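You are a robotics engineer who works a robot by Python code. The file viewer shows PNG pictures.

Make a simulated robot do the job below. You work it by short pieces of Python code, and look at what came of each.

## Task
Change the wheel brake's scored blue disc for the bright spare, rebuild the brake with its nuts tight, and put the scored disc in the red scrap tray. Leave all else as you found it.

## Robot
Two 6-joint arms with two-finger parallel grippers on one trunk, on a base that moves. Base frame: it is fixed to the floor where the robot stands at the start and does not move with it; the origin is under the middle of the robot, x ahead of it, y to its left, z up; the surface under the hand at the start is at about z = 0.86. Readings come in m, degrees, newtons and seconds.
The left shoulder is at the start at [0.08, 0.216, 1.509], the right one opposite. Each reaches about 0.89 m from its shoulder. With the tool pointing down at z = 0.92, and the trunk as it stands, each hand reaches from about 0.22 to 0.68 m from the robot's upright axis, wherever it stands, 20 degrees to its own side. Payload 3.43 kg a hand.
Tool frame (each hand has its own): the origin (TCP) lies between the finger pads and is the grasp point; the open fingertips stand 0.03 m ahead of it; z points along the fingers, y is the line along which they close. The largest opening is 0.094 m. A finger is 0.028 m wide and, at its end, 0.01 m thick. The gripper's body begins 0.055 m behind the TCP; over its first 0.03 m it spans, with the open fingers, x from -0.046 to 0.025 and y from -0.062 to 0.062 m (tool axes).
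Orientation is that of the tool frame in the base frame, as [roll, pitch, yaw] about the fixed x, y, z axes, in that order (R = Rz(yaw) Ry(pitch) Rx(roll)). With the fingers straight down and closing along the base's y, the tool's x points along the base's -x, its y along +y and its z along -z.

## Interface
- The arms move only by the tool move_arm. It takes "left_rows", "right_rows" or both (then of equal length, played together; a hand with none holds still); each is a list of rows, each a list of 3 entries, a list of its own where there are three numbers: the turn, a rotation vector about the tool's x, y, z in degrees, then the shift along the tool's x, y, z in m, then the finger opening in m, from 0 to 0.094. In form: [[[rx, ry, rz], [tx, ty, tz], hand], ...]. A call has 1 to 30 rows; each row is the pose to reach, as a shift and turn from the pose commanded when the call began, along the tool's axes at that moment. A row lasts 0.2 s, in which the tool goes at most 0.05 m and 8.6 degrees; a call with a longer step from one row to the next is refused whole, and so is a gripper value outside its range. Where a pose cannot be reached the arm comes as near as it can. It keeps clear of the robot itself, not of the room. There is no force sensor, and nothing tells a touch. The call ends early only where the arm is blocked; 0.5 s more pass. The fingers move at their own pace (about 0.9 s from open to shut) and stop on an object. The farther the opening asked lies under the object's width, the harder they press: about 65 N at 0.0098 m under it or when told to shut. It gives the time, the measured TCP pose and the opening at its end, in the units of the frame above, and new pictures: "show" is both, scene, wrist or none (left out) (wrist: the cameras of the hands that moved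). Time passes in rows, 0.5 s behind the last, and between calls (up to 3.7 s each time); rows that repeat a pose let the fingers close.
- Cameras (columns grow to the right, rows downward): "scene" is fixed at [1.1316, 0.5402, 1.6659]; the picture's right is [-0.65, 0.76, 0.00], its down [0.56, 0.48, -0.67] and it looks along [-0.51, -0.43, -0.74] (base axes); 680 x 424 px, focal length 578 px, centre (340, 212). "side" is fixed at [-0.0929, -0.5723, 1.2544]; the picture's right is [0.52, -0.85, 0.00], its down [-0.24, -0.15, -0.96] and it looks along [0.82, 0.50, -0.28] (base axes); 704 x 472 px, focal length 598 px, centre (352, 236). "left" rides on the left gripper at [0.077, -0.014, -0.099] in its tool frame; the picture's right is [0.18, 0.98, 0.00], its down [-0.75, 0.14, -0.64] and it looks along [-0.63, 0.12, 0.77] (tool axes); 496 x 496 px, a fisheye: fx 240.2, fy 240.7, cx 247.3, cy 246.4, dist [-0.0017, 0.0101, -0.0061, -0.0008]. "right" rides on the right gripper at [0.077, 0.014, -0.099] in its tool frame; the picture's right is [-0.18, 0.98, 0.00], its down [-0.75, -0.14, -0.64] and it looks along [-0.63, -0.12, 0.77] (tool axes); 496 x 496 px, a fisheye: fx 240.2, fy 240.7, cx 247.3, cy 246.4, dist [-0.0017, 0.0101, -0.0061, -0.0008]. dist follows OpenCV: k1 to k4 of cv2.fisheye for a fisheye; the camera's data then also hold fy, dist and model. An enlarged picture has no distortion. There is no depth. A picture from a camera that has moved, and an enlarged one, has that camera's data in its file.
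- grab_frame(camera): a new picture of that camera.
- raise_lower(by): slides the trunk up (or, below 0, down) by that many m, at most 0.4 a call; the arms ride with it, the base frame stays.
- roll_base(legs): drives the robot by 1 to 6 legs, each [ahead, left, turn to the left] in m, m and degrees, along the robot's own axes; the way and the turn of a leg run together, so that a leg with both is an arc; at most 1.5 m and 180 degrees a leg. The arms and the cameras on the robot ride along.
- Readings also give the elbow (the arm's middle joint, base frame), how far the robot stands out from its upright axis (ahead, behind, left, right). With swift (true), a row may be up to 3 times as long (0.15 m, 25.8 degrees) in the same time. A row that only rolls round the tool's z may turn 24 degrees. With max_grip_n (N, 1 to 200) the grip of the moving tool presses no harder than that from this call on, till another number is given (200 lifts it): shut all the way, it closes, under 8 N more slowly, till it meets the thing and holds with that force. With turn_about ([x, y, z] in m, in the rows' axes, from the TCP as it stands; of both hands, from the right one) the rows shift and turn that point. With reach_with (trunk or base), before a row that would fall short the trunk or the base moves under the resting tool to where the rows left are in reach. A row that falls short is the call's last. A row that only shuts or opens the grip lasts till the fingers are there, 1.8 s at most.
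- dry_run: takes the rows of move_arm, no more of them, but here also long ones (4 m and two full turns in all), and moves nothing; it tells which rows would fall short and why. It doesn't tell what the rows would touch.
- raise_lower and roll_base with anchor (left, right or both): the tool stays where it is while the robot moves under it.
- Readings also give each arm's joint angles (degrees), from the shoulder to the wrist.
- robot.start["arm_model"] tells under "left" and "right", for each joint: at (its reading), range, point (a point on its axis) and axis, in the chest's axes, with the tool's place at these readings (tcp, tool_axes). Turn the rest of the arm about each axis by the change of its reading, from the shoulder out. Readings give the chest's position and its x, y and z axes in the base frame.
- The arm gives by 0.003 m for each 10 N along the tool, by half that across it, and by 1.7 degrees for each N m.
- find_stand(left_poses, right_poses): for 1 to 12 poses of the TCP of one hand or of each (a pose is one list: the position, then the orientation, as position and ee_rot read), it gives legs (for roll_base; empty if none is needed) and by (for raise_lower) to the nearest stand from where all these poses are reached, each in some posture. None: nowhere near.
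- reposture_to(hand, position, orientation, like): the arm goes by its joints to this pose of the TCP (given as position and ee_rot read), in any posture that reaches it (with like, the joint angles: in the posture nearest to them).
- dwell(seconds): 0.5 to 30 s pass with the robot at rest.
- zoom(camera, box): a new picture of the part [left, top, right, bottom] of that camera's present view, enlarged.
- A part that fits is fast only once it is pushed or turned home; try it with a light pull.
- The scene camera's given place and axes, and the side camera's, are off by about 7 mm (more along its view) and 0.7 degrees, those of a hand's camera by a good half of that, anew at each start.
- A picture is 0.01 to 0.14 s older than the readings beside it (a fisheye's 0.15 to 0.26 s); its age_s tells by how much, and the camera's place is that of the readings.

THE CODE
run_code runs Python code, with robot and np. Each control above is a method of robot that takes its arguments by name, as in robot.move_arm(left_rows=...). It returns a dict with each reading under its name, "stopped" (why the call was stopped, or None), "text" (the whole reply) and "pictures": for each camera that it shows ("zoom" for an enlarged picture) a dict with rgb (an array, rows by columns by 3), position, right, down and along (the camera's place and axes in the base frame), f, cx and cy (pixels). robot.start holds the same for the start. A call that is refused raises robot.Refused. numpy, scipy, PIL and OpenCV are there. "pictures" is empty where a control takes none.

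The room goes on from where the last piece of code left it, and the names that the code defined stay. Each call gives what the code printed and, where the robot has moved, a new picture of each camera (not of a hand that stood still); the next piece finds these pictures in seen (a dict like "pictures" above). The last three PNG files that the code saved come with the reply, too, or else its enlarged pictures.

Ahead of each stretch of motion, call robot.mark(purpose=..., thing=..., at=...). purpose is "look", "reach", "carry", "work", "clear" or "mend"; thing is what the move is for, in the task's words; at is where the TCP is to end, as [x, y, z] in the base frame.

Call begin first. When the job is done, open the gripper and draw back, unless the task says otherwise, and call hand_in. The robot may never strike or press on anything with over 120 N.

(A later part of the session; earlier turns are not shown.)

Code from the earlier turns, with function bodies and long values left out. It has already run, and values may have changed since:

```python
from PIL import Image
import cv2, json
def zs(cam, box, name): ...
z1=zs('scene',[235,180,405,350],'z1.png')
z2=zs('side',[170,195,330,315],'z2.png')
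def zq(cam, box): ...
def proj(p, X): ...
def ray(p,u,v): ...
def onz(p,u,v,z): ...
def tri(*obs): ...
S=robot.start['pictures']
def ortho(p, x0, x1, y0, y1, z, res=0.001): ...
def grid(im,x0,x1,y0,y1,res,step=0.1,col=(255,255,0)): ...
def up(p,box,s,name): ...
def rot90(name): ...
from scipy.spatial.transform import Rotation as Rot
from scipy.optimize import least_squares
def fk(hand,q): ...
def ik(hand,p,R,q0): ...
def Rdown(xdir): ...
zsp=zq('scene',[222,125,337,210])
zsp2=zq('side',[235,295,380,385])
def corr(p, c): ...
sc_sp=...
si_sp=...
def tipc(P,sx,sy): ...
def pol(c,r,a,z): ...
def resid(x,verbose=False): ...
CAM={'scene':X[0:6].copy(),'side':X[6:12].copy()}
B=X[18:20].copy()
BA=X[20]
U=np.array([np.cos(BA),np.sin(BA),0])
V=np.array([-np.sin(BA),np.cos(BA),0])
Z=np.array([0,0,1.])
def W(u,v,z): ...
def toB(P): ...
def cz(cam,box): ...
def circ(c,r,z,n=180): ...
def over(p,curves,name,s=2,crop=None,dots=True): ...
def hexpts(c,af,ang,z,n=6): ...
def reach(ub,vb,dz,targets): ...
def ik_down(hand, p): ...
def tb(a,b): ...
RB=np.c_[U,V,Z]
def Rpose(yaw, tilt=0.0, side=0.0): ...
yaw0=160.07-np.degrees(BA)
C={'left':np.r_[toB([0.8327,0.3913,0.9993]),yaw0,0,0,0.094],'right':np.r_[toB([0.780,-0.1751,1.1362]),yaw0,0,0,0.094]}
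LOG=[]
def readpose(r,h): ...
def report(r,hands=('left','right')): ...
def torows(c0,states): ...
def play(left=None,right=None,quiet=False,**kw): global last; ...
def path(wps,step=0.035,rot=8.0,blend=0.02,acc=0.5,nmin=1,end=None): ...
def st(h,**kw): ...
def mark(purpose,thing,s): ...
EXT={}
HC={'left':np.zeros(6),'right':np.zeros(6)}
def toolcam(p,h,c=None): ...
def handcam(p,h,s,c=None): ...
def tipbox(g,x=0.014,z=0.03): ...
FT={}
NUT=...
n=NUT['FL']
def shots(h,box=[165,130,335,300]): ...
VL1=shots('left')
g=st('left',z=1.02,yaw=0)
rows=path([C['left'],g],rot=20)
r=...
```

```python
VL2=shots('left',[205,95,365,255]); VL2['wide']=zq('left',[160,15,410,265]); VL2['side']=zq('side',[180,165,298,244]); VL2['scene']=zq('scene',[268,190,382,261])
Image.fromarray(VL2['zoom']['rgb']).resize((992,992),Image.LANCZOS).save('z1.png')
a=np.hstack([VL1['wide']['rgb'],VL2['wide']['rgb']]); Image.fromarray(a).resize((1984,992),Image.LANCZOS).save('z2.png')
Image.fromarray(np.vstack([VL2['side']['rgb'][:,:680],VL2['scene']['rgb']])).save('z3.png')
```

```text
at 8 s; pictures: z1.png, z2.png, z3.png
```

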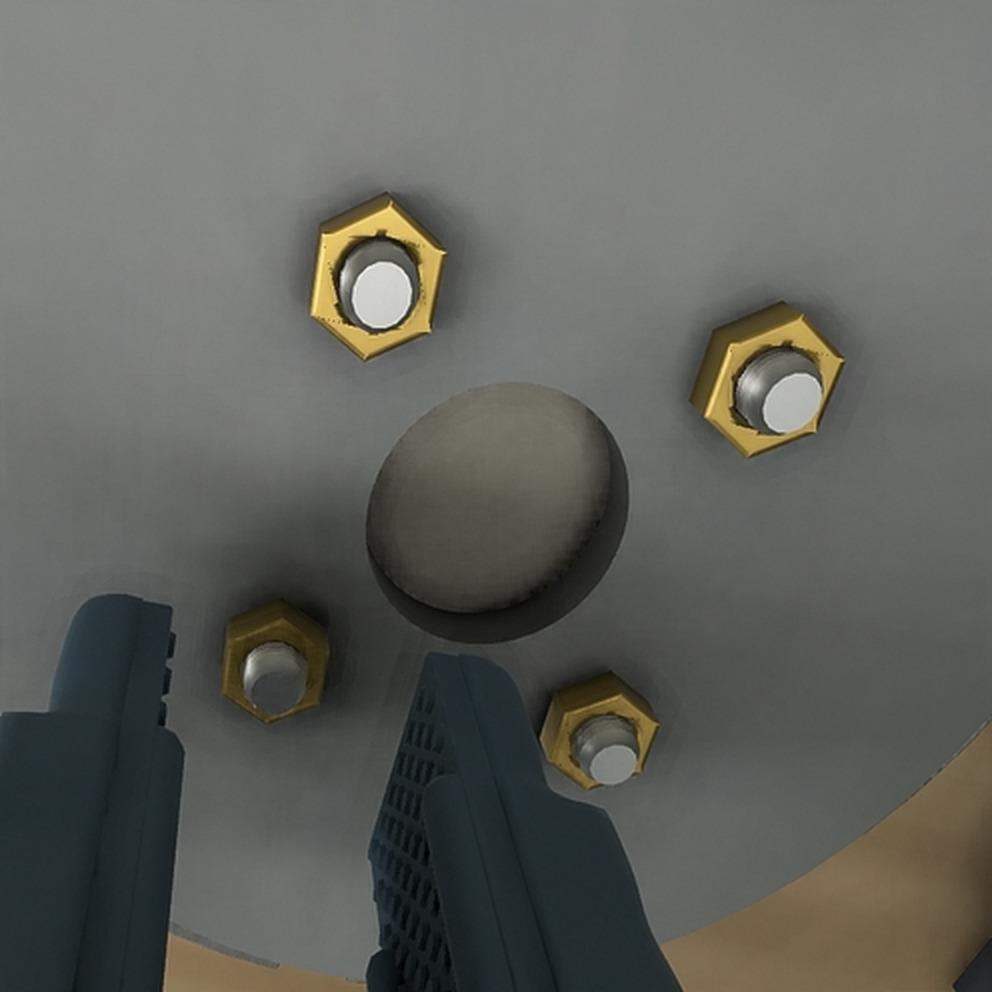

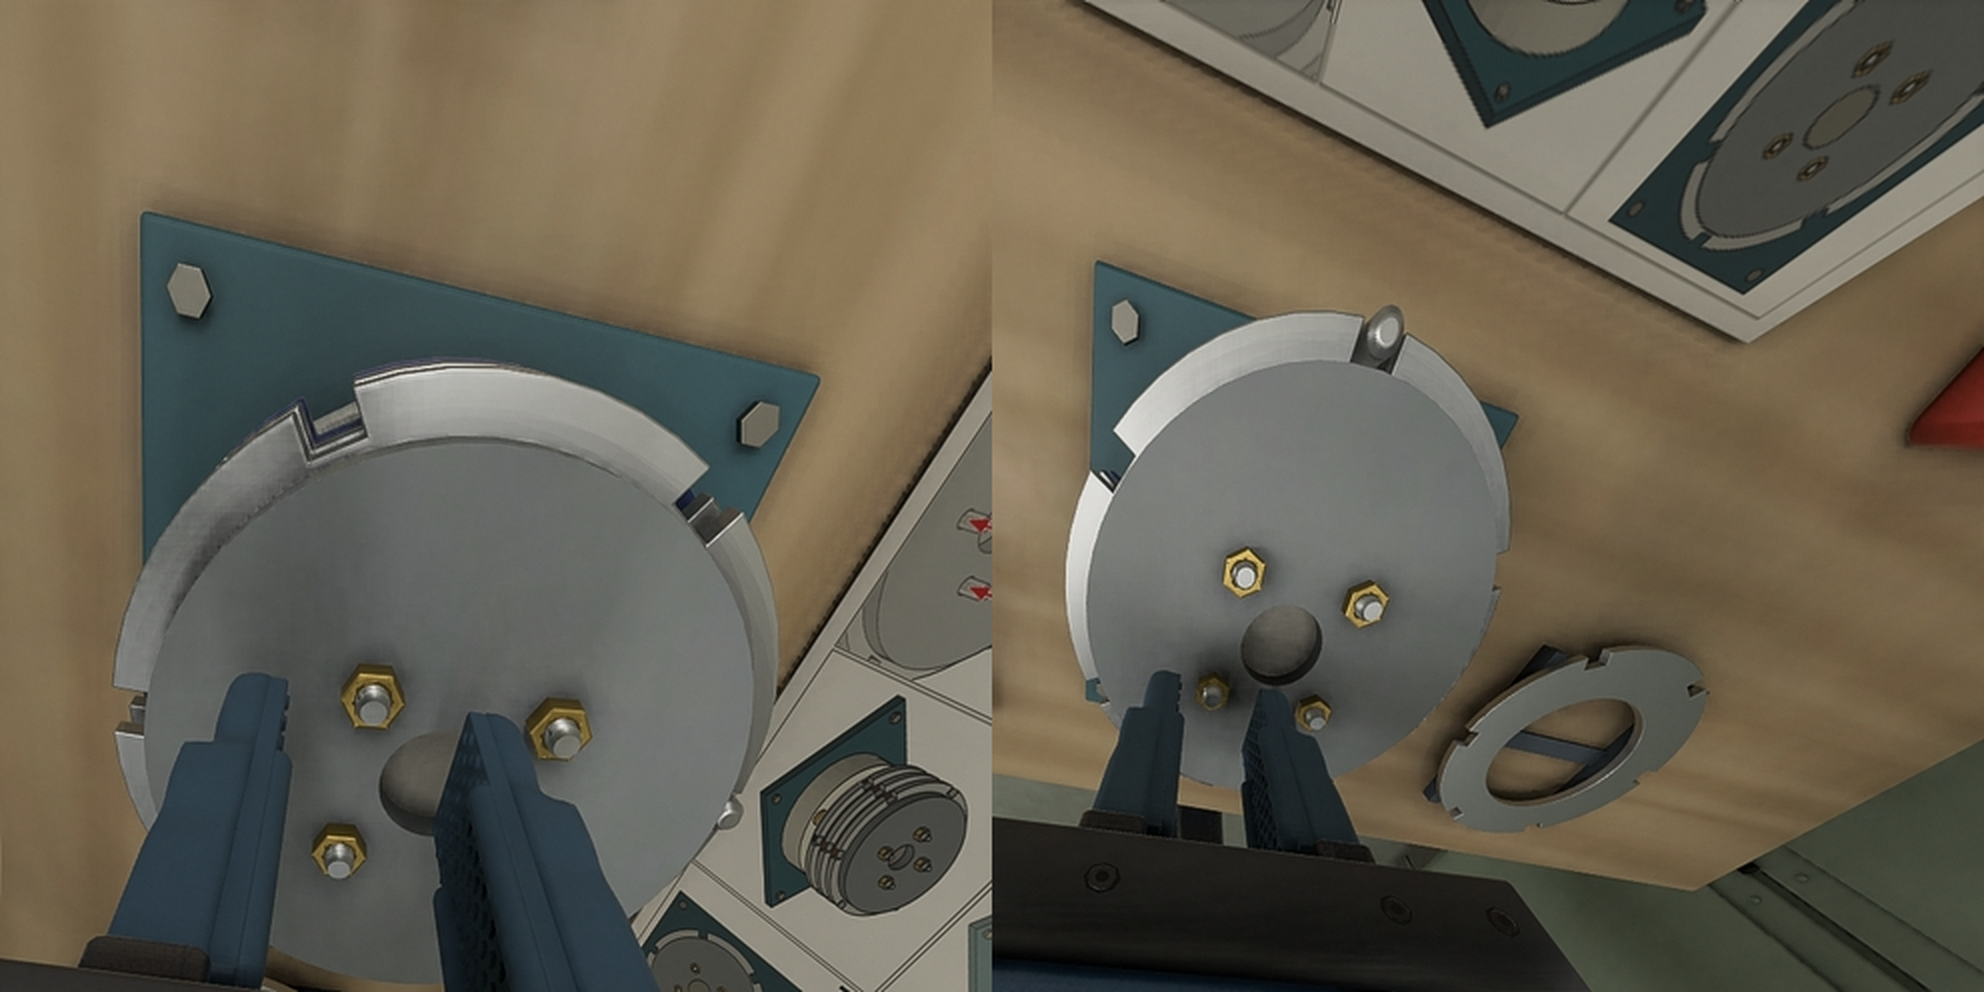

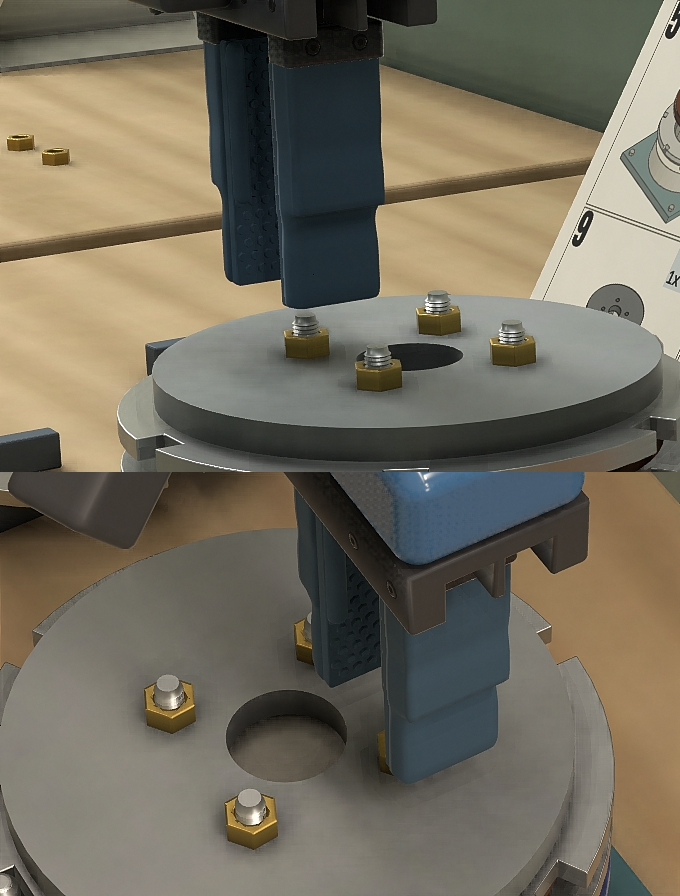

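```python
def h2(p): return ((p[0]+0.5)/2-0.5,(p[1]+0.5)/2-0.5)
SG={'FL':(-1,1),'BL':(1,1),'FR':(-1,-1),'BR':(1,-1)}
OBS=[]   # (camera, picture, view-key or None, point spec, uv, sigma)
VIEWS={'L1':('left',VL1['s']),'L2':('left',VL2['s'])}
def ob(cam,p,view,spec,uv,s=0.0003): OBS.append((cam,p,view,spec,np.array(uv,float),s))
for k,uv in dict(FL=(524,387),BL=(868,450),FR=(461,667)).items(): ob('left',VL1['zoom'],'L1',('stud',k),h2(uv),0.0002)
for k,uv in dict(FL=(189,290),BL=(759,424)).items(): ob('left',VL1['wide'],'L1',('bolt',k),h2(uv),0.0004)
for k,uv in dict(BL=(382,294),BR=(792,403),FL=(273,692),FR=(613,765)).items(): ob('left',VL2['zoom'],'L2',('stud',k),h2(uv),0.0002)
ob('left',VL2['wide'],'L2',('bolt','BL'),h2((133,321)),0.0004); ob('left',VL2['wide'],'L2',('pin',),h2((393,328)),0.0003)
ob('scene',VL1['scene'],None,('pin',),(5,409),0.0004)
# pad corners in own camera: ('pad',sx,sy,g)
for p,sx,sy,uv in [(FT['left'][0],1,-1,(366,165)),(FT['left'][0],-1,-1,(372,352)),(FT['left'][1],1,1,(149,142)),(FT['left'][1],-1,1,(71,303))]: ob('left',p,None,('pad',sx,sy,0.0939),uv)
for p,sx,sy,uv in [(FT['right'][0],1,-1,(285,110)),(FT['right'][0],-1,-1,(355,278)),(FT['right'][1],1,1,(132,149)),(FT['right'][1],-1,1,(121,315))]: ob('right',p,None,('pad',sx,sy,0.094),uv)
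for sx,sy,uv in [(1,-1,(171,606)),(1,1,(429,654)),(-1,1,(369,857))]: ob('left',VL2['zoom'],None,('pad',sx,sy,0.0276),h2(uv))
for cam,p,vw,sx,sy,uv in [('side',VL1['side'],'L1',1,1,(321,244)),('side',VL1['side'],'L1',-1,1,(364,260)),('side',VL1['side'],'L1',-1,-1,(276,274)),
   ('scene',VL1['scene'],'L1',1,-1,(481,216)),('scene',VL1['scene'],'L1',-1,-1,(427,151)),('scene',VL1['scene'],'L1',1,1,(381,266)),
   ('side',VL2['side'],'L2',-1,-1,(238,285)),('side',VL2['side'],'L2',-1,1,(281,303)),('scene',VL2['scene'],'L2',1,1,(331,216))]: ob(cam,p,vw,('pad',sx,sy,0.0276),uv,0.0005)
for k,uv in dict(FL=(305,316),FR=(376,350),BL=(437,294),BR=(511,324)).items(): ob('side',VL1['side'],None,('stud',k),uv)
for k,uv in dict(FL=(403,256),BL=(249,326),BR=(167,211)).items(): ob('scene',VL1['scene'],None,('stud',k),uv)
for k,a,b in [('BR',(168,191),(609,326)),('BL',(281,377),None),('FL',(510,262),(107,302)),('FR',None,(275,411))]:
    if a: ob('scene',z1,None,('bolt',k),a,0.0005)
    if b: ob('side',z2,None,('bolt',k),b,0.0005)
for i in range(12):
    ob('scene',zsp,None,('spare',i),sc_sp[i],0.0005); ob('side',zsp2,None,('spare',i),si_sp[i],0.0005)
PAR=dict(scene=CAM['scene'].copy(),side=CAM['side'].copy(),left=np.zeros(6),right=np.zeros(6),offleft=np.zeros(6),offright=np.zeros(6),
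  brake=np.array([0.0227,0.0856,0.8735,0.083,0.965]),pad=np.array([0.0135,0.03,0.0]),spare=np.r_[-0.0592,-0.2698,0.8808,0.0865,np.radians(-29.9),0.077])
ZS=0.981
def truepose(h,s,P,view=None):
    o=P['off'+h]+(P['v'+view] if view and 'v'+view in P else 0)
    return np.array(s[:3])+o[:3], Rot.from_rotvec(o[3:]).as_matrix()@Rpose(*s[3:6])
def camof(cam,p,P,s=None,view=None):
    if cam in ('scene','side'): return corr(p,P[cam])
    q=toolcam(p,cam,P[cam])
    if s is None: return q
    t,R=truepose(cam,s,P,view); R=RB@R
    q['position']=W(*t)+R@q['position']
    for k in ('right','down','along'): q[k]=R@q[k]
    return q
def pt(spec,P):
    b=P['brake']
    if spec[0]=='stud': return W(SG[spec[1]][0]*b[0],SG[spec[1]][1]*b[0],ZS)
    if spec[0]=='bolt': return W(SG[spec[1]][0]*b[1],SG[spec[1]][1]*b[1],b[2])
    if spec[0]=='pin': return W(b[3],0,b[4])
    if spec[0]=='spare':
        s=P['spare']; i=spec[1]; return W(*pol(s[:2],s[3],s[4]+np.radians(60*(i//2))+(s[5] if i%2 else -s[5]),s[2]))
def bares(P):
    out=[]
    for cam,p,view,spec,uv,s in OBS:
        if spec[0]=='pad':
            Xp=np.array([spec[1]*P['pad'][0],spec[2]*(spec[3]/2+P['pad'][2]),P['pad'][1]])
            q=camof(cam,p,P)
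            if view:
                t,R=truepose(*VIEWS[view],P,view); Xp=W(*(t+R@Xp))
        else:
            Xp=pt(spec,P); q=camof(cam,p,P,VIEWS[view][1] if view else None,view)
        out.append((proj(q,Xp)[0]-uv)/p['f']*((Xp-q['position'])@q['along'])/s)
    return np.array(out)
def ba(verbose=True):
    for v in VIEWS: PAR.setdefault('v'+v,np.zeros(6))
    keys=list(PAR); sz=[len(PAR[k]) for k in keys]
    def un(x): return dict(zip(keys,np.split(x,np.cumsum(sz)[:-1])))
    def f(x):
        P=un(x); pr=[P['scene']/np.r_[[0.007]*3,[0.012]*3],P['side']/np.r_[[0.007]*3,[0.012]*3]]
        for h in ('left','right'): pr+=[P[h]/np.r_[[0.004]*3,[0.006]*3],P['off'+h]/np.r_[[0.004]*3,0.003,0.003,0.01]]
        pr+=[P['v'+v]/np.r_[[0.0004]*3,[0.003]*3] for v in VIEWS]
        pr.append((P['pad']-[0.0135,0.03,0])/[0.001,0.0002,0.0007])
        return np.r_[bares(P).ravel(),np.concatenate(pr)]
    r=least_squares(f,np.concatenate([PAR[k] for k in keys]),x_scale=0.001,loss='soft_l1',f_scale=2); PAR.update({k:v.copy() for k,v in un(r.x).items()})
    for k in keys:
        v=PAR[k]; print(k,np.r_[v[:3]*1000,np.degrees(v[3:])].round(2) if len(v)==6 and k!='spare' else v.round(4))
    R=bares(PAR); print('rms',np.sqrt((R**2).mean()).round(2))
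    for o,e in zip(OBS,R):
        if np.abs(e).max()>2: print(o[0],o[2],o[3],e.round(1))
    CAM['scene']=PAR['scene']; CAM['side']=PAR['side']; HC['left']=PAR['left']; HC['right']=PAR['right']
ba()
```

```text
scene [-2.06 -3.8  -2.77 -0.51 -0.08 -0.94]
side [ 5.    1.38  0.13 -0.38 -0.07  0.  ]
left [-8.2  -1.31  6.03  0.5  -0.06  0.13]
right [-0.52 -5.91 -1.    0.18 -0.09 -0.2 ]
offleft [-1.07 -1.27 -0.29  0.16  0.03  0.62]
offright [ 0. -0. -0.  0.  0. -0.]
brake [0.0226 0.0854 0.8737 0.0839 0.9615]
pad [0.0136 0.03   0.0009]
spare [-0.0592 -0.2696  0.8813  0.0865 -0.522   0.0763]
vL1 [-0.38 -0.23 -0.26 -0.01  0.01 -0.5 ]
vL2 [0.37 0.22 0.25 0.18 0.03 1.29]
rms 0.83
left L2 ('stud', 'BL') [-2.5 -0. ]
left L2 ('stud', 'BR') [-0.  -2.1]
scene None ('pin',) [-2.2  0.3]
left None ('pad', -1, 1, 0.0276) [ 0.7 -3.9]
scene L1 ('pad', 1, 1, 0.0276) [ 0.2 -2.2]
side L2 ('pad', -1, 1, 0.0276) [2.5 1.2]
side None ('stud', 'FR') [ 0.4 -2.5]
scene None ('spare', 9) [2.7 0.5]
at 8 s; pictures: none, as the robot has not moved
```

```python
from scipy.ndimage import map_coordinates, gaussian_filter
VIEWS['L2h']=VIEWS['L2']
OBS[:]=[(c,p,('L2h' if (v=='L2' and c=='left') else v),sp,uv,s) for c,p,v,sp,uv,s in OBS if not (c=='left' and sp==('pad',-1,1,0.0276))]
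VIEWS['L2h']=('left',VL2['s']+np.array([0,0,0.0002,1.7,0,0,0]))
ba()
def edgefit(model,x0,views,prior=None,win=(8,4,2.5),thr=2.0,verbose=True):
    """model(x)-> list (one per view) of (N,2,3): point and a neighbour along the curve; views: list of cams with rgb"""
    x=np.array(x0,float); G=[gaussian_filter(v['rgb'].astype(float),(0.8,0.8,0)) for v in views]
    for w in win:
        M=[]
        for v,g,cur in zip(views,G,model(x)):
            a=proj(v,cur[:,0]); b=proj(v,cur[:,1]); t=b-a; t/=np.linalg.norm(t,axis=1)[:,None]+1e-12; nrm=np.c_[-t[:,1],t[:,0]]
            ss=np.arange(-w-1,w+1.01,0.25); P=a[:,None]+ss[None,:,None]*nrm[:,None]
            prof=np.stack([sum(map_coordinates(g[...,c],[P[...,1]+k*t[:,1,None],P[...,0]+k*t[:,0,None]],order=1,mode='nearest') for k in (-1.5,0,1.5))/3 for c in range(3)],-1)
            d=np.linalg.norm(prof[:,4:]-prof[:,:-4],axis=2)/np.sqrt(3); s2=ss[2:-2]
            i=np.argmax(d*(1-0.3*(s2/w)**2),axis=1); H,Wd=g.shape[:2]
            ok=(d[np.arange(len(i)),i]>thr)&(i>0)&(i<len(s2)-1)&(a[:,0]>3)&(a[:,0]<Wd-4)&(a[:,1]>3)&(a[:,1]<H-4)
            M.append((ok,a+s2[i][:,None]*nrm,nrm))
        def f(x):
            o=[np.sum((proj(v,cur[:,0])-m[1])*m[2],axis=1)[m[0]] for v,cur,m in zip(views,model(x),M)]
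            if prior is not None: o.append((x-np.array(x0))/np.array(prior))
            return np.concatenate(o)
        r=least_squares(f,x,loss='cauchy',f_scale=0.8,x_scale=0.001); x=r.x
    if verbose: print('fit',x.round(4),'n',len(r.fun),'inl',(np.abs(r.fun)<1).mean().round(2),'med',np.median(np.abs(r.fun)).round(2))
    return x
def arc(c,r,z,a0=0,a1=360,n=120):
    a=np.radians(np.linspace(a0,a1,n)); f=lambda a: np.array([B[0],B[1],0])+np.outer(c[0]+r*np.cos(a),U)+np.outer(c[1]+r*np.sin(a),V)+z*Z
    return np.stack([f(a),f(a+0.01)],1)
va=camof('left',VL2['wide'],PAR,VIEWS['L2h'][1],'L2h'); vb_=camof('left',VL1['wide'],PAR,VIEWS['L1'][1],'L1'); vc=corr(VL1['side'],PAR['side']); vd=corr(VL1['scene'],PAR['scene'])
m=lambda x:[np.vstack([arc(x[:2],x[2],x[3]),arc(x[:2],x[4],x[3],n=40)])]*4
xp=edgefit(m,[0,0,0.076,0.9693,0.016],[va,vb_,vc,vd],win=(4,3,2))
ims=[over(v,[m(xp)[0][:,0]],None,s=1) for v in (va,vb_,vc,vd)]
Image.fromarray(np.hstack(ims[:2])).save('z1.png'); Image.fromarray(np.vstack([ims[2][:,:680],ims[3]])).save('z2.png')
```

```text
scene [-1.58 -3.19 -1.83 -0.52 -0.09 -0.94]
side [ 3.74  0.64  0.56 -0.38 -0.07 -0.01]
left [-8.41 -1.27  5.79  0.48  0.    0.24]
right [-0.59 -5.9  -1.09  0.19 -0.06 -0.2 ]
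offleft [-1.03 -1.03 -0.34  0.12  0.04  0.3 ]
offright [ 0. -0.  0.  0.  0. -0.]
brake [0.0226 0.0855 0.8735 0.0841 0.9615]
pad [0.0135 0.03   0.0009]
spare [-0.0593 -0.27    0.8812  0.0866 -0.5222  0.0763]
vL1 [-0.4  -0.25 -0.21 -0.02  0.04 -0.15]
vL2 [-0.    0.26  0.3   0.02  0.02 -0.01]
vL2h [ 0.39 -0.02 -0.08  0.12 -0.03  0.21]
rms 0.68
left L2h ('stud', 'BL') [-2.1 -0.1]
scene None ('pin',) [-2.4  0.5]
side None ('stud', 'FR') [ 0.5 -2.4]
scene None ('spare', 9) [2.7 0.5]
fit [1.000e-04 2.000e-04 7.590e-02 9.695e-01 1.600e-02] n 520 inl 0.84 med 0.3
at 8 s; pictures: z1.png, z2.png
```

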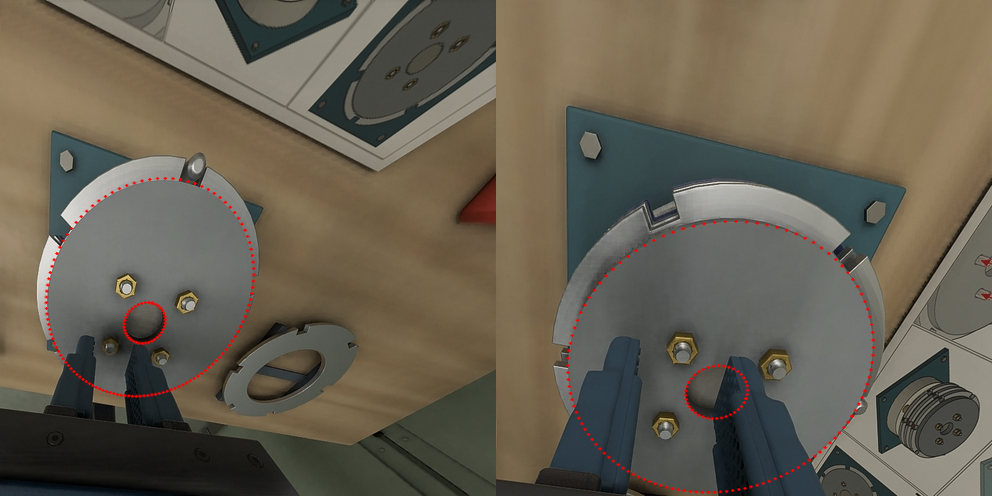

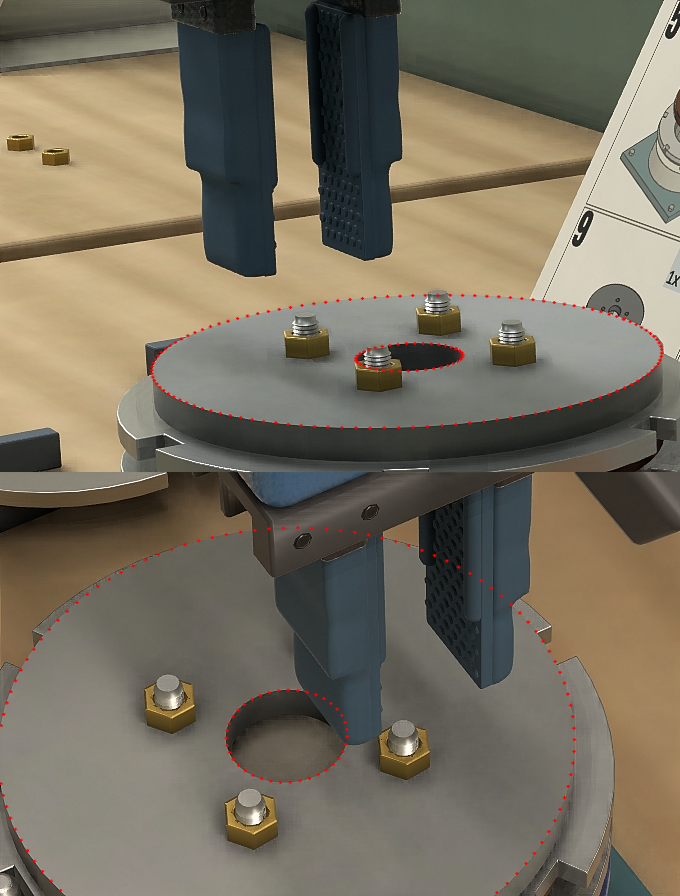

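```python
def absorb(h):
    o=PAR['off'+h].copy(); d=np.r_[o[:3],np.degrees(o[5]),0,0,0]
    C[h]=C[h]+d
    for k,(hh,s) in list(VIEWS.items()):
        if hh==h: VIEWS[k]=(hh,s+d)
    PAR['off'+h][:3]=0; PAR['off'+h][5]=0
absorb('left')
for k in NUT: NUT[k]=np.array(SG[k])*0.0226
ZP=0.9695; ZN=ZP+0.03+0.0012
n=NUT['FL']
g=st('left',u=n[0],v=n[1],z=ZN,yaw=0,g=0.026)
rows=path([C['left'],g],step=0.012)
g2=g.copy(); g2[6]=0.0
r=play(left=rows+[g2])
def look(h,tag='z',hb=None):
    hb=hb or ([205,150,305,250] if h=='left' else [190,150,290,250])
    a=zq(h,hb); b=zq('side',[188,178,306,257]); c=zq('scene',[262,196,376,267])
    im=np.zeros((896,1200,3),np.uint8); im[:496,:496]=a['rgb']; im[:472,496:]=b['rgb']; im[472:,496:1176]=c['rgb']
    Image.fromarray(im).save(tag+'.png'); return a,b,c
K0=look('left')
```

```text
left cmd [-0.0226  0.0226  1.0007] yaw 0.0 | err mm [ 0.  -0.3  1. ] rot(tool) [-0.2  0.  -0.1] | grip 0.0118 | j [-21.8, 4.1, 0.0, 102.7, 0.2, -106.8, -158.4]
t 10.0 chest z 1.508 stopped None
at 10 s; pictures: scene, left, side, z.png
```

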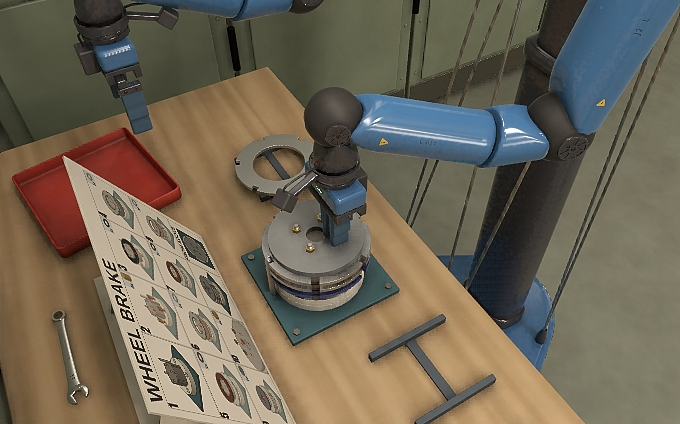

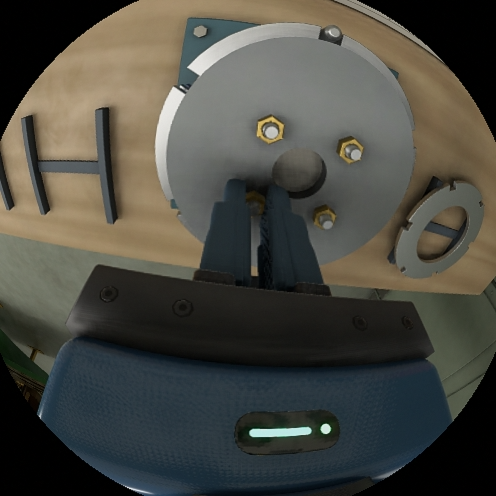

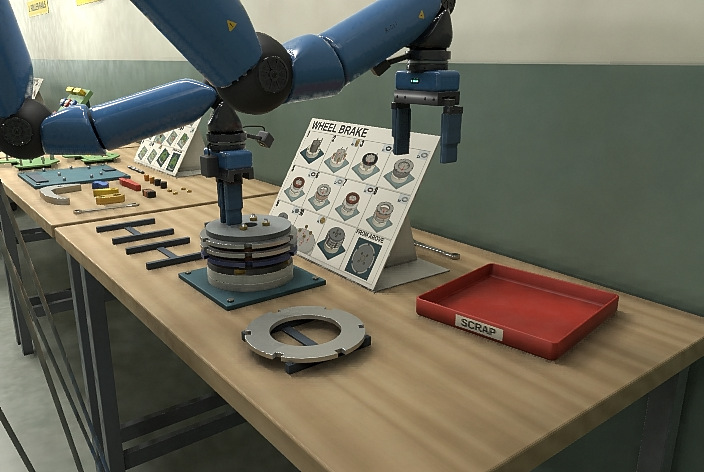

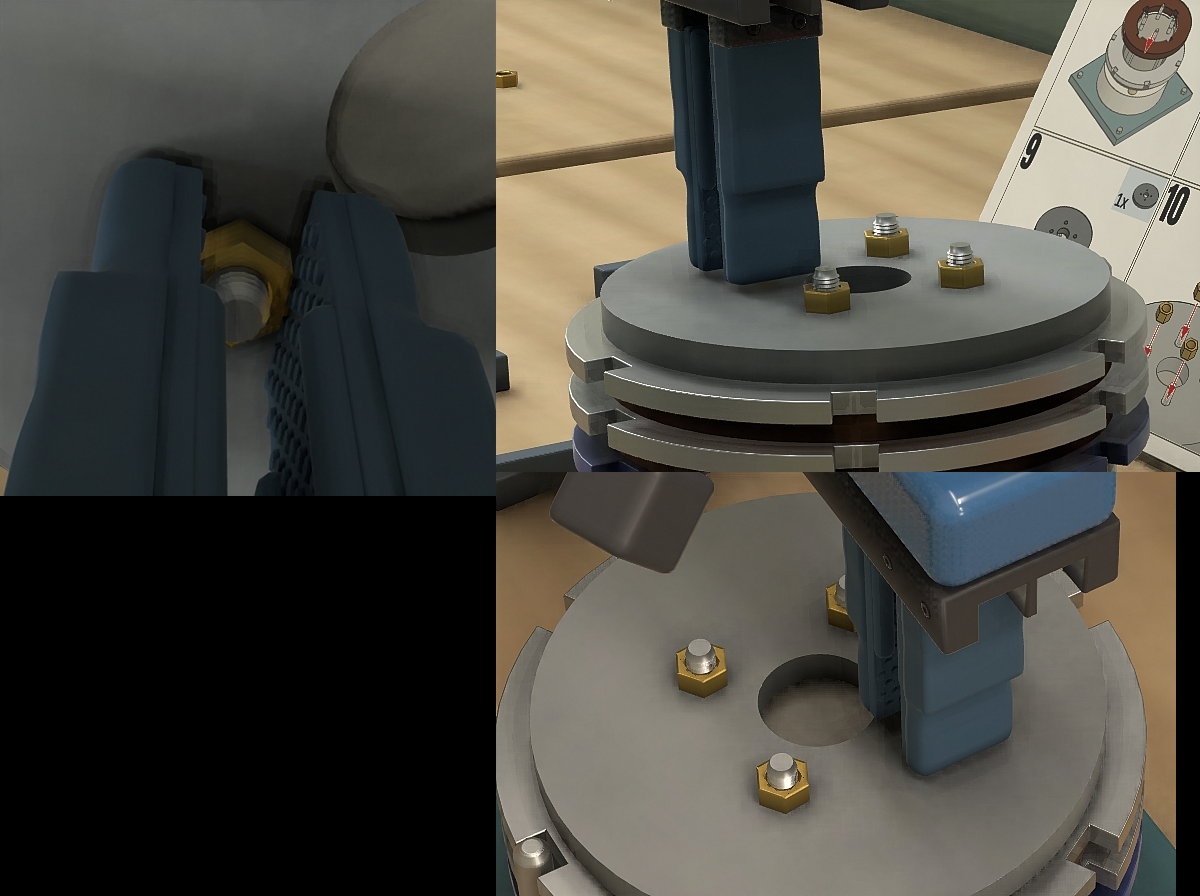

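```python
mark('work','front-left nut (unscrew)',C['left'])
rows=path([C['left'],st('left',yaw=320,z=ZN+0.001)],rot=23.5,acc=0.4)
print(len(rows))
r=play(left=rows)
K1=look('left')
```

```text
16
left cmd [-0.0226  0.0226  1.0017] yaw 320.0 | err mm [ 1.4 -0.2  0.6] rot(tool) [0.  0.  0.4] | grip 0.0118 | j [-21.8, 4.1, 0.0, 102.9, 0.1, -106.9, 161.0]
t 13.6 chest z 1.508 stopped None
at 14 s; pictures: scene, left, side, z.png
```

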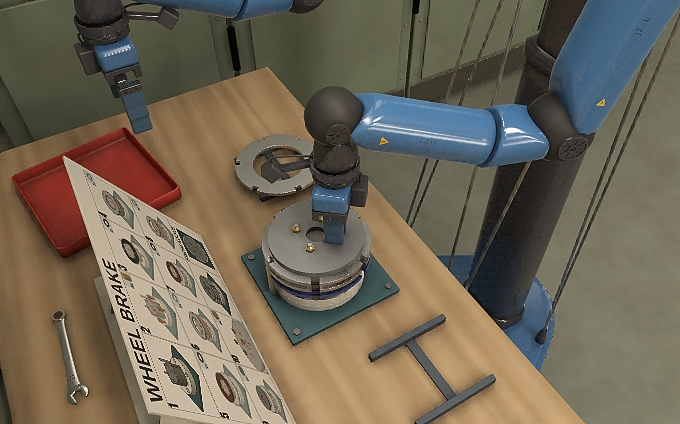

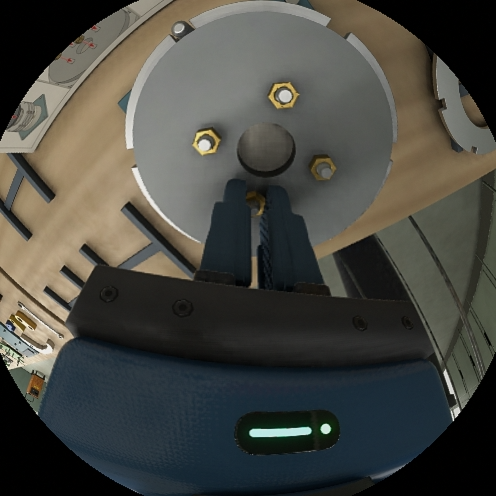

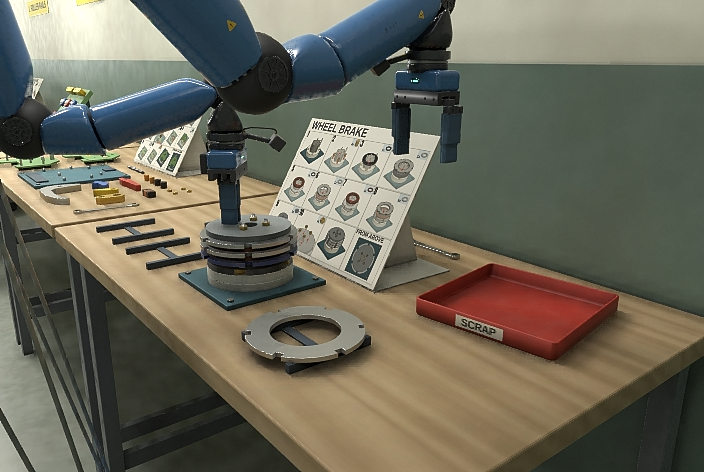

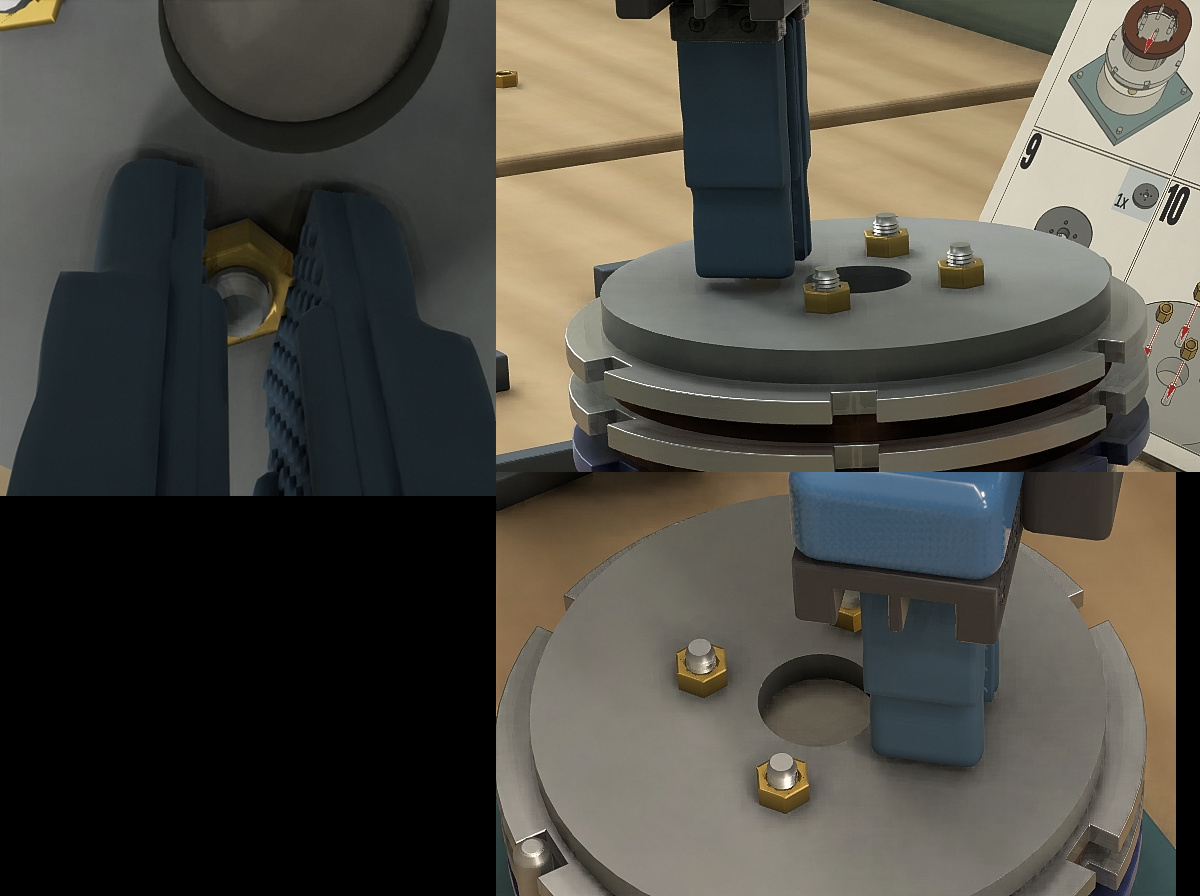

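```python
def gam(im,g=0.6): return (255*(im/255.)**g).astype(np.uint8)
def crop(im,box,s): return cv2.resize(np.ascontiguousarray(im[box[1]:box[3],box[0]:box[2]]),None,fx=s,fy=s,interpolation=cv2.INTER_CUBIC)
def toolcirc(r,z,c=(0,0),n=24):
    a=np.linspace(0,2*np.pi,n,endpoint=False); return np.c_[c[0]+r*np.cos(a),c[1]+r*np.sin(a),np.full(n,z)]
ims=[]
for K,zt in ((K0,ZN),(K1,ZN+0.001)):
    q=toolcam(K[0],'left'); q['rgb']=gam(q['rgb'])
    ims.append(over(q,[toolcirc(0.003,zt-ZS)],None,s=5,crop=[185,205,315,365]))
Image.fromarray(np.hstack(ims)).save('z1.png')
Image.fromarray(np.hstack([crop(gam(K[1]['rgb']),[170,170,350,310],4) for K in (K0,K1)])).save('z2.png')
```

```text
at 14 s; pictures: z1.png, z2.png
```

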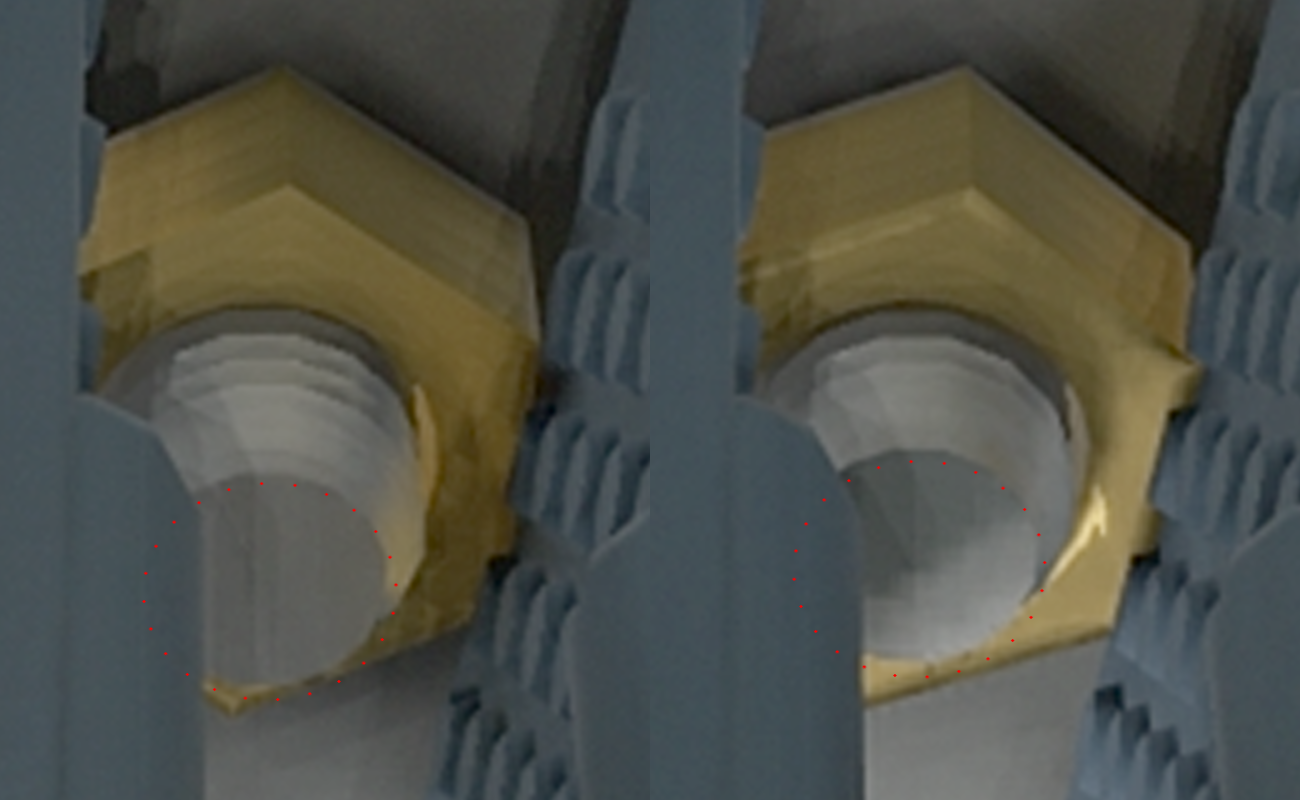

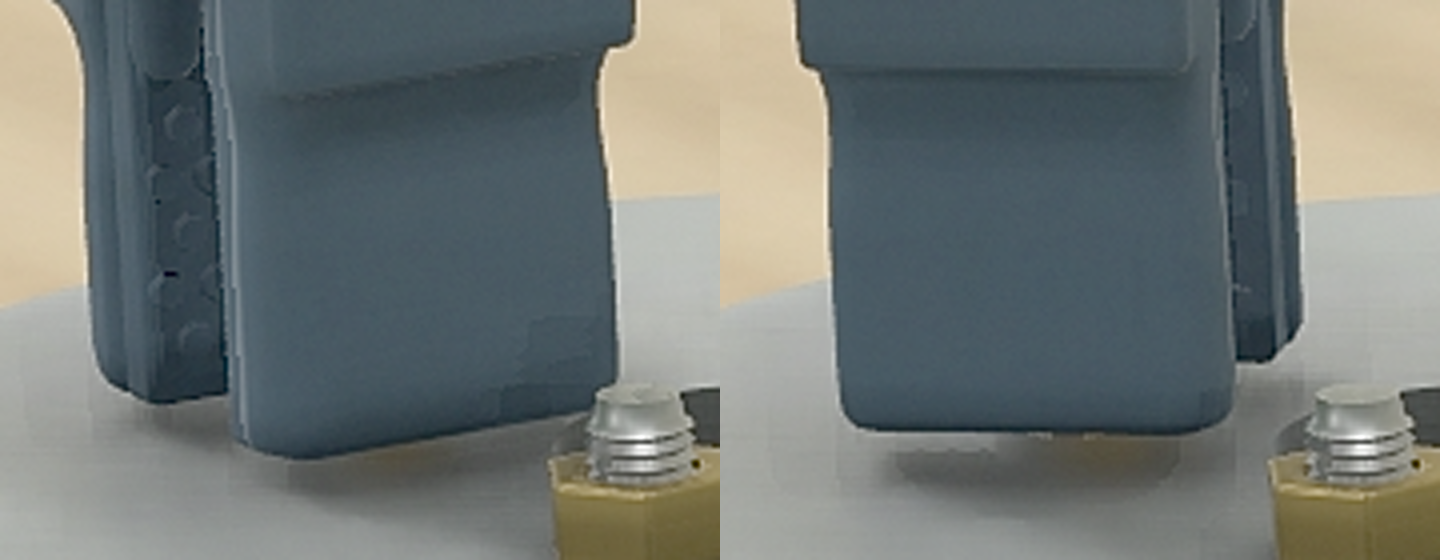

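```python
PITCH=0.00125
TURN={'FL':320.}
def roll_rows(a,b,dz_shape=None):
    # eased roll between two states, at most 23.8 deg a row
    d=abs(b[3]-a[3]); n=max(2,int(np.ceil(d/23.8+1.1)))
    w=np.ones(n); w[0]=0.5; w[-1]=0.4
    s=np.cumsum(w)/w.sum()
    return [a+(b-a)*t for t in s]
def withg(s,g):
    s=s.copy(); s[6]=g; return s
GO=0.021
def studshot(h,zt,k=None):
    p=zq(h,[205,150,305,250] if h=='left' else [190,150,290,250]); q=toolcam(p,h); q['rgb']=gam(q['rgb'])
    c=proj(q,[0,0,0.0235])[0].astype(int)
    im=over(q,[toolcirc(0.0028,zt-ZS,SOFF[h])],None,s=3,crop=[c[0]-65,c[1]-85,c[0]+65,c[1]+85])
    return im
SOFF={'left':(0.0003,0.0),'right':(0,0)}
def unstroke(h,k,y0,y1,pull=0.0015):
    rise=TURN[k]/360*PITCH
    zg=ZP+0.03+max(0.0012,rise+0.0002)
    a=withg(C[h],GO); b=st(h,u=NUT[k][0],v=NUT[k][1],z=zg,yaw=y0,g=GO); c=withg(b,0.002)
    d=c.copy(); d[3]=y1; d[2]+=(y1-y0)/360*PITCH+pull
    r=play(**{h:[a]+roll_rows(a,b)+[c]+roll_rows(c,d)})
    TURN[k]+=y1-y0
    print(k,'turned',TURN[k],'rise mm %.2f'%(TURN[k]/360*1.25))
    return studshot(h,d[2]-pull)
ims=[unstroke('left','FL',20,320) for i in range(2)]
Image.fromarray(np.hstack(ims)).save('z1.png')
```

```text
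left cmd [-0.0226  0.0226  1.0034] yaw 320.0 | err mm [ 1.6 -0.2 -1.1] rot(tool) [-0.3  0.2  0.4] | grip 0.0118 | j [-21.7, 4.2, 0.0, 102.9, 0.3, -107.0, 161.1]
t 21.0 chest z 1.508 stopped None
FL turned 620.0 rise mm 2.15
left cmd [-0.0226  0.0226  1.0044] yaw 320.0 | err mm [ 0.5  0.9 -1.6] rot(tool) [-0.5 -0.   0.2] | grip 0.0118 | j [-21.7, 4.2, 0.0, 103.0, 0.4, -107.2, 161.2]
t 29.0 chest z 1.5086 stopped None
FL turned 920.0 rise mm 3.19
at 29 s; pictures: scene, side, z1.png
```

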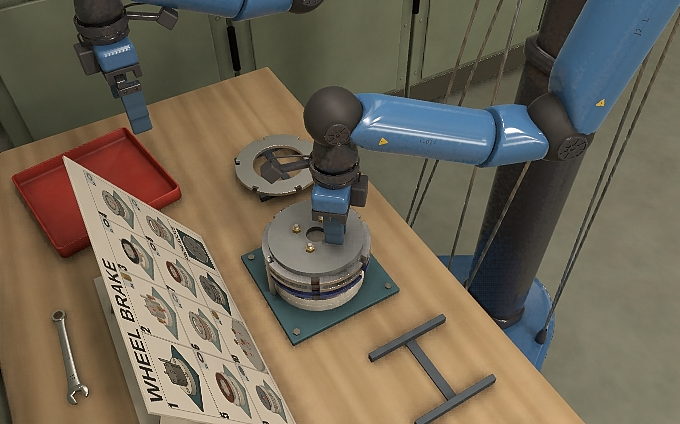

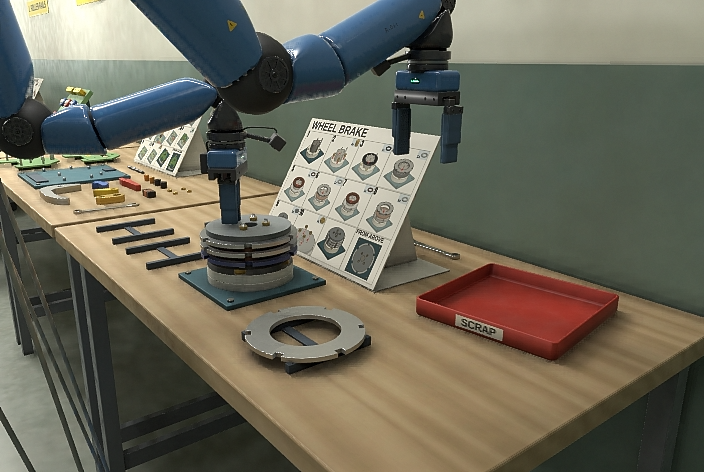

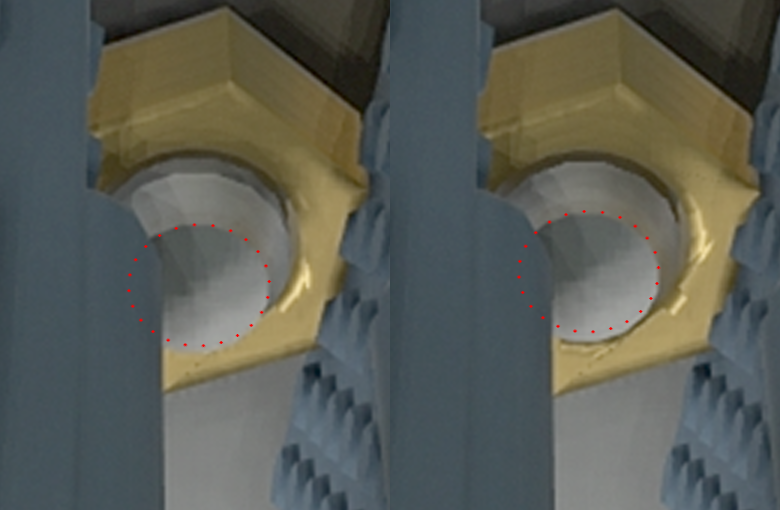

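```python
def studz(h,zt):
    p=zq(h,[205,150,305,250] if h=='left' else [190,150,290,250]); q=toolcam(p,h)
    a=np.radians(np.linspace(-25,100,30) if h=='left' else np.linspace(-100,25,30))
    def m(x):
        f=lambda a:np.c_[SOFF[h][0]+0.0028*np.cos(a),SOFF[h][1]+x[1]+0.0028*np.sin(a),np.full(len(a),x[0])]
        return [np.stack([f(a),f(a+0.02)],1)]
    x=edgefit(m,[zt-ZS+0.0005,0],[q],prior=[0.003,0.0003],win=(7,3),thr=1.0,verbose=False)
    return x[0]-(zt-ZS)
print('now',studz('left',C['left'][2]-0.0015))
ims=[]
for i in range(3):
    ims.append(unstroke('left','FL',20,320))
    dz=studz('left',C['left'][2]-0.0015); print('extra rise',round(dz*1000,2))
    if dz>0.0007: break
Image.fromarray(np.hstack(ims)).save('z1.png')
```

```text
now -0.000285371849527382
left cmd [-0.0226  0.0226  1.0054] yaw 320.0 | err mm [-0.6 -0.7  0.2] rot(tool) [-0.2 -0.1  0.2] | grip 0.0118 | j [-21.9, 4.3, 0.0, 103.1, 0.2, -107.6, 161.3]
t 36.4 chest z 1.5091 stopped None
FL turned 1220.0 rise mm 4.24
extra rise 0.68
left cmd [-0.0226  0.0226  1.0065] yaw 320.0 | err mm [-0.8 -0.3  0.8] rot(tool) [-0.1 -0.1  0.2] | grip 0.0118 | j [-21.9, 4.4, 0.0, 103.4, 0.0, -108.0, 161.2]
t 44.4 chest z 1.5091 stopped None
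FL turned 1520.0 rise mm 5.28
extra rise 2.51
at 44 s; pictures: scene, left, side, z1.png
```

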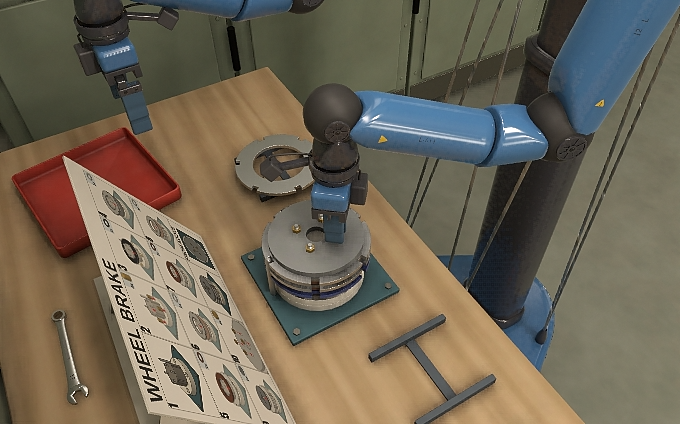

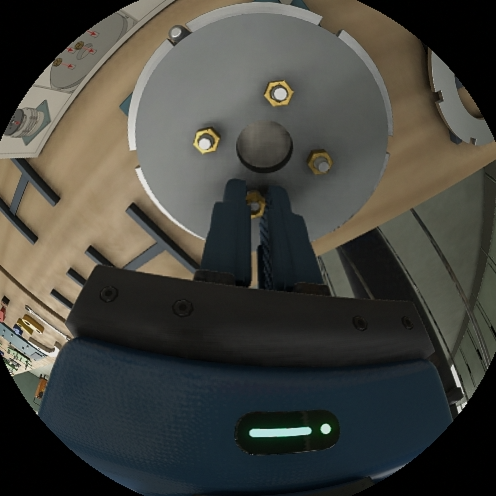

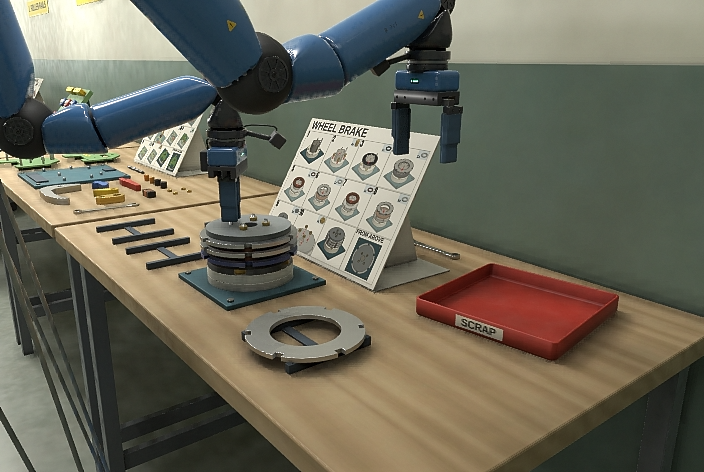

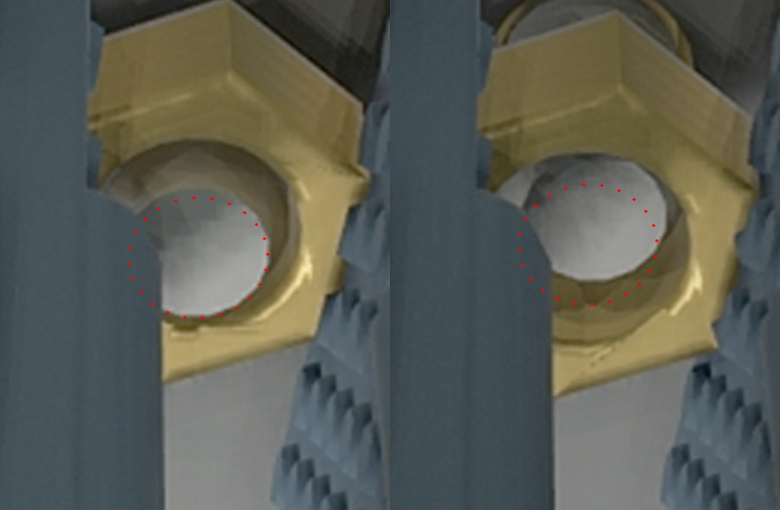

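```python
def path2(c0,wps,**kw):
    rows=path([c0]+wps,**kw)
    # soft last step so that the pictures are at rest
    a=rows[-2] if len(rows)>1 else np.array(c0); b=rows[-1]
    return rows[:-1]+[b+(a-b)*0.12,b]
SPOT={'FL':np.array([-0.155,0.085]),'BL':np.array([-0.155,0.125]),'BR':np.array([-0.155,-0.085]),'FR':np.array([-0.155,-0.125])}
ZT=0.860
sp=SPOT['FL']
w1=st('left',z=1.024); w2=st('left',u=-0.135,v=0.075,z=1.015,yaw=235); w3=st('left',u=sp[0],v=sp[1],z=0.93,yaw=182); w4=st('left',u=sp[0],v=sp[1],z=ZT+0.03+0.006,yaw=180)
rows=path2(C['left'],[w1,w2,w3,w4],blend=[0.007,0.035,0.015],step=0.035,rot=8.3,acc=0.35)
print(len(rows),robot.dry_run(left_rows=torows(C['left'],rows))['text'])
mark('carry','front-left nut',np.r_[sp,ZT+0.0305])
r=play(left=rows)
a=zq('left',[205,150,305,250]); c=proj(corr(S['side'],CAM['side']),W(sp[0],sp[1],0.87))[0]; b=zq('side',[c[0]-59,c[1]-50,c[0]+59,c[1]+29])
q=corr(b,CAM['side'])
im=over(q,[circ(W(sp[0],sp[1],0),0.0075,ZT,12)],None,s=1)
Image.fromarray(np.hstack([gam(a['rgb'])[:472],im])).save('z1.png')
```

```text
22 every row is in reach
left cmd [-0.155  0.085  0.896] yaw 180.0 | err mm [-0.3  1.5 -0.1] rot(tool) [-0.   0.1  0.4] | grip 0.0118 | j [-19.0, -19.1, 0.0, 106.2, 0.1, -87.2, 18.1]
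t 49.0 chest z 1.5091 stopped None
at 49 s; pictures: scene, left, side, z1.png
```

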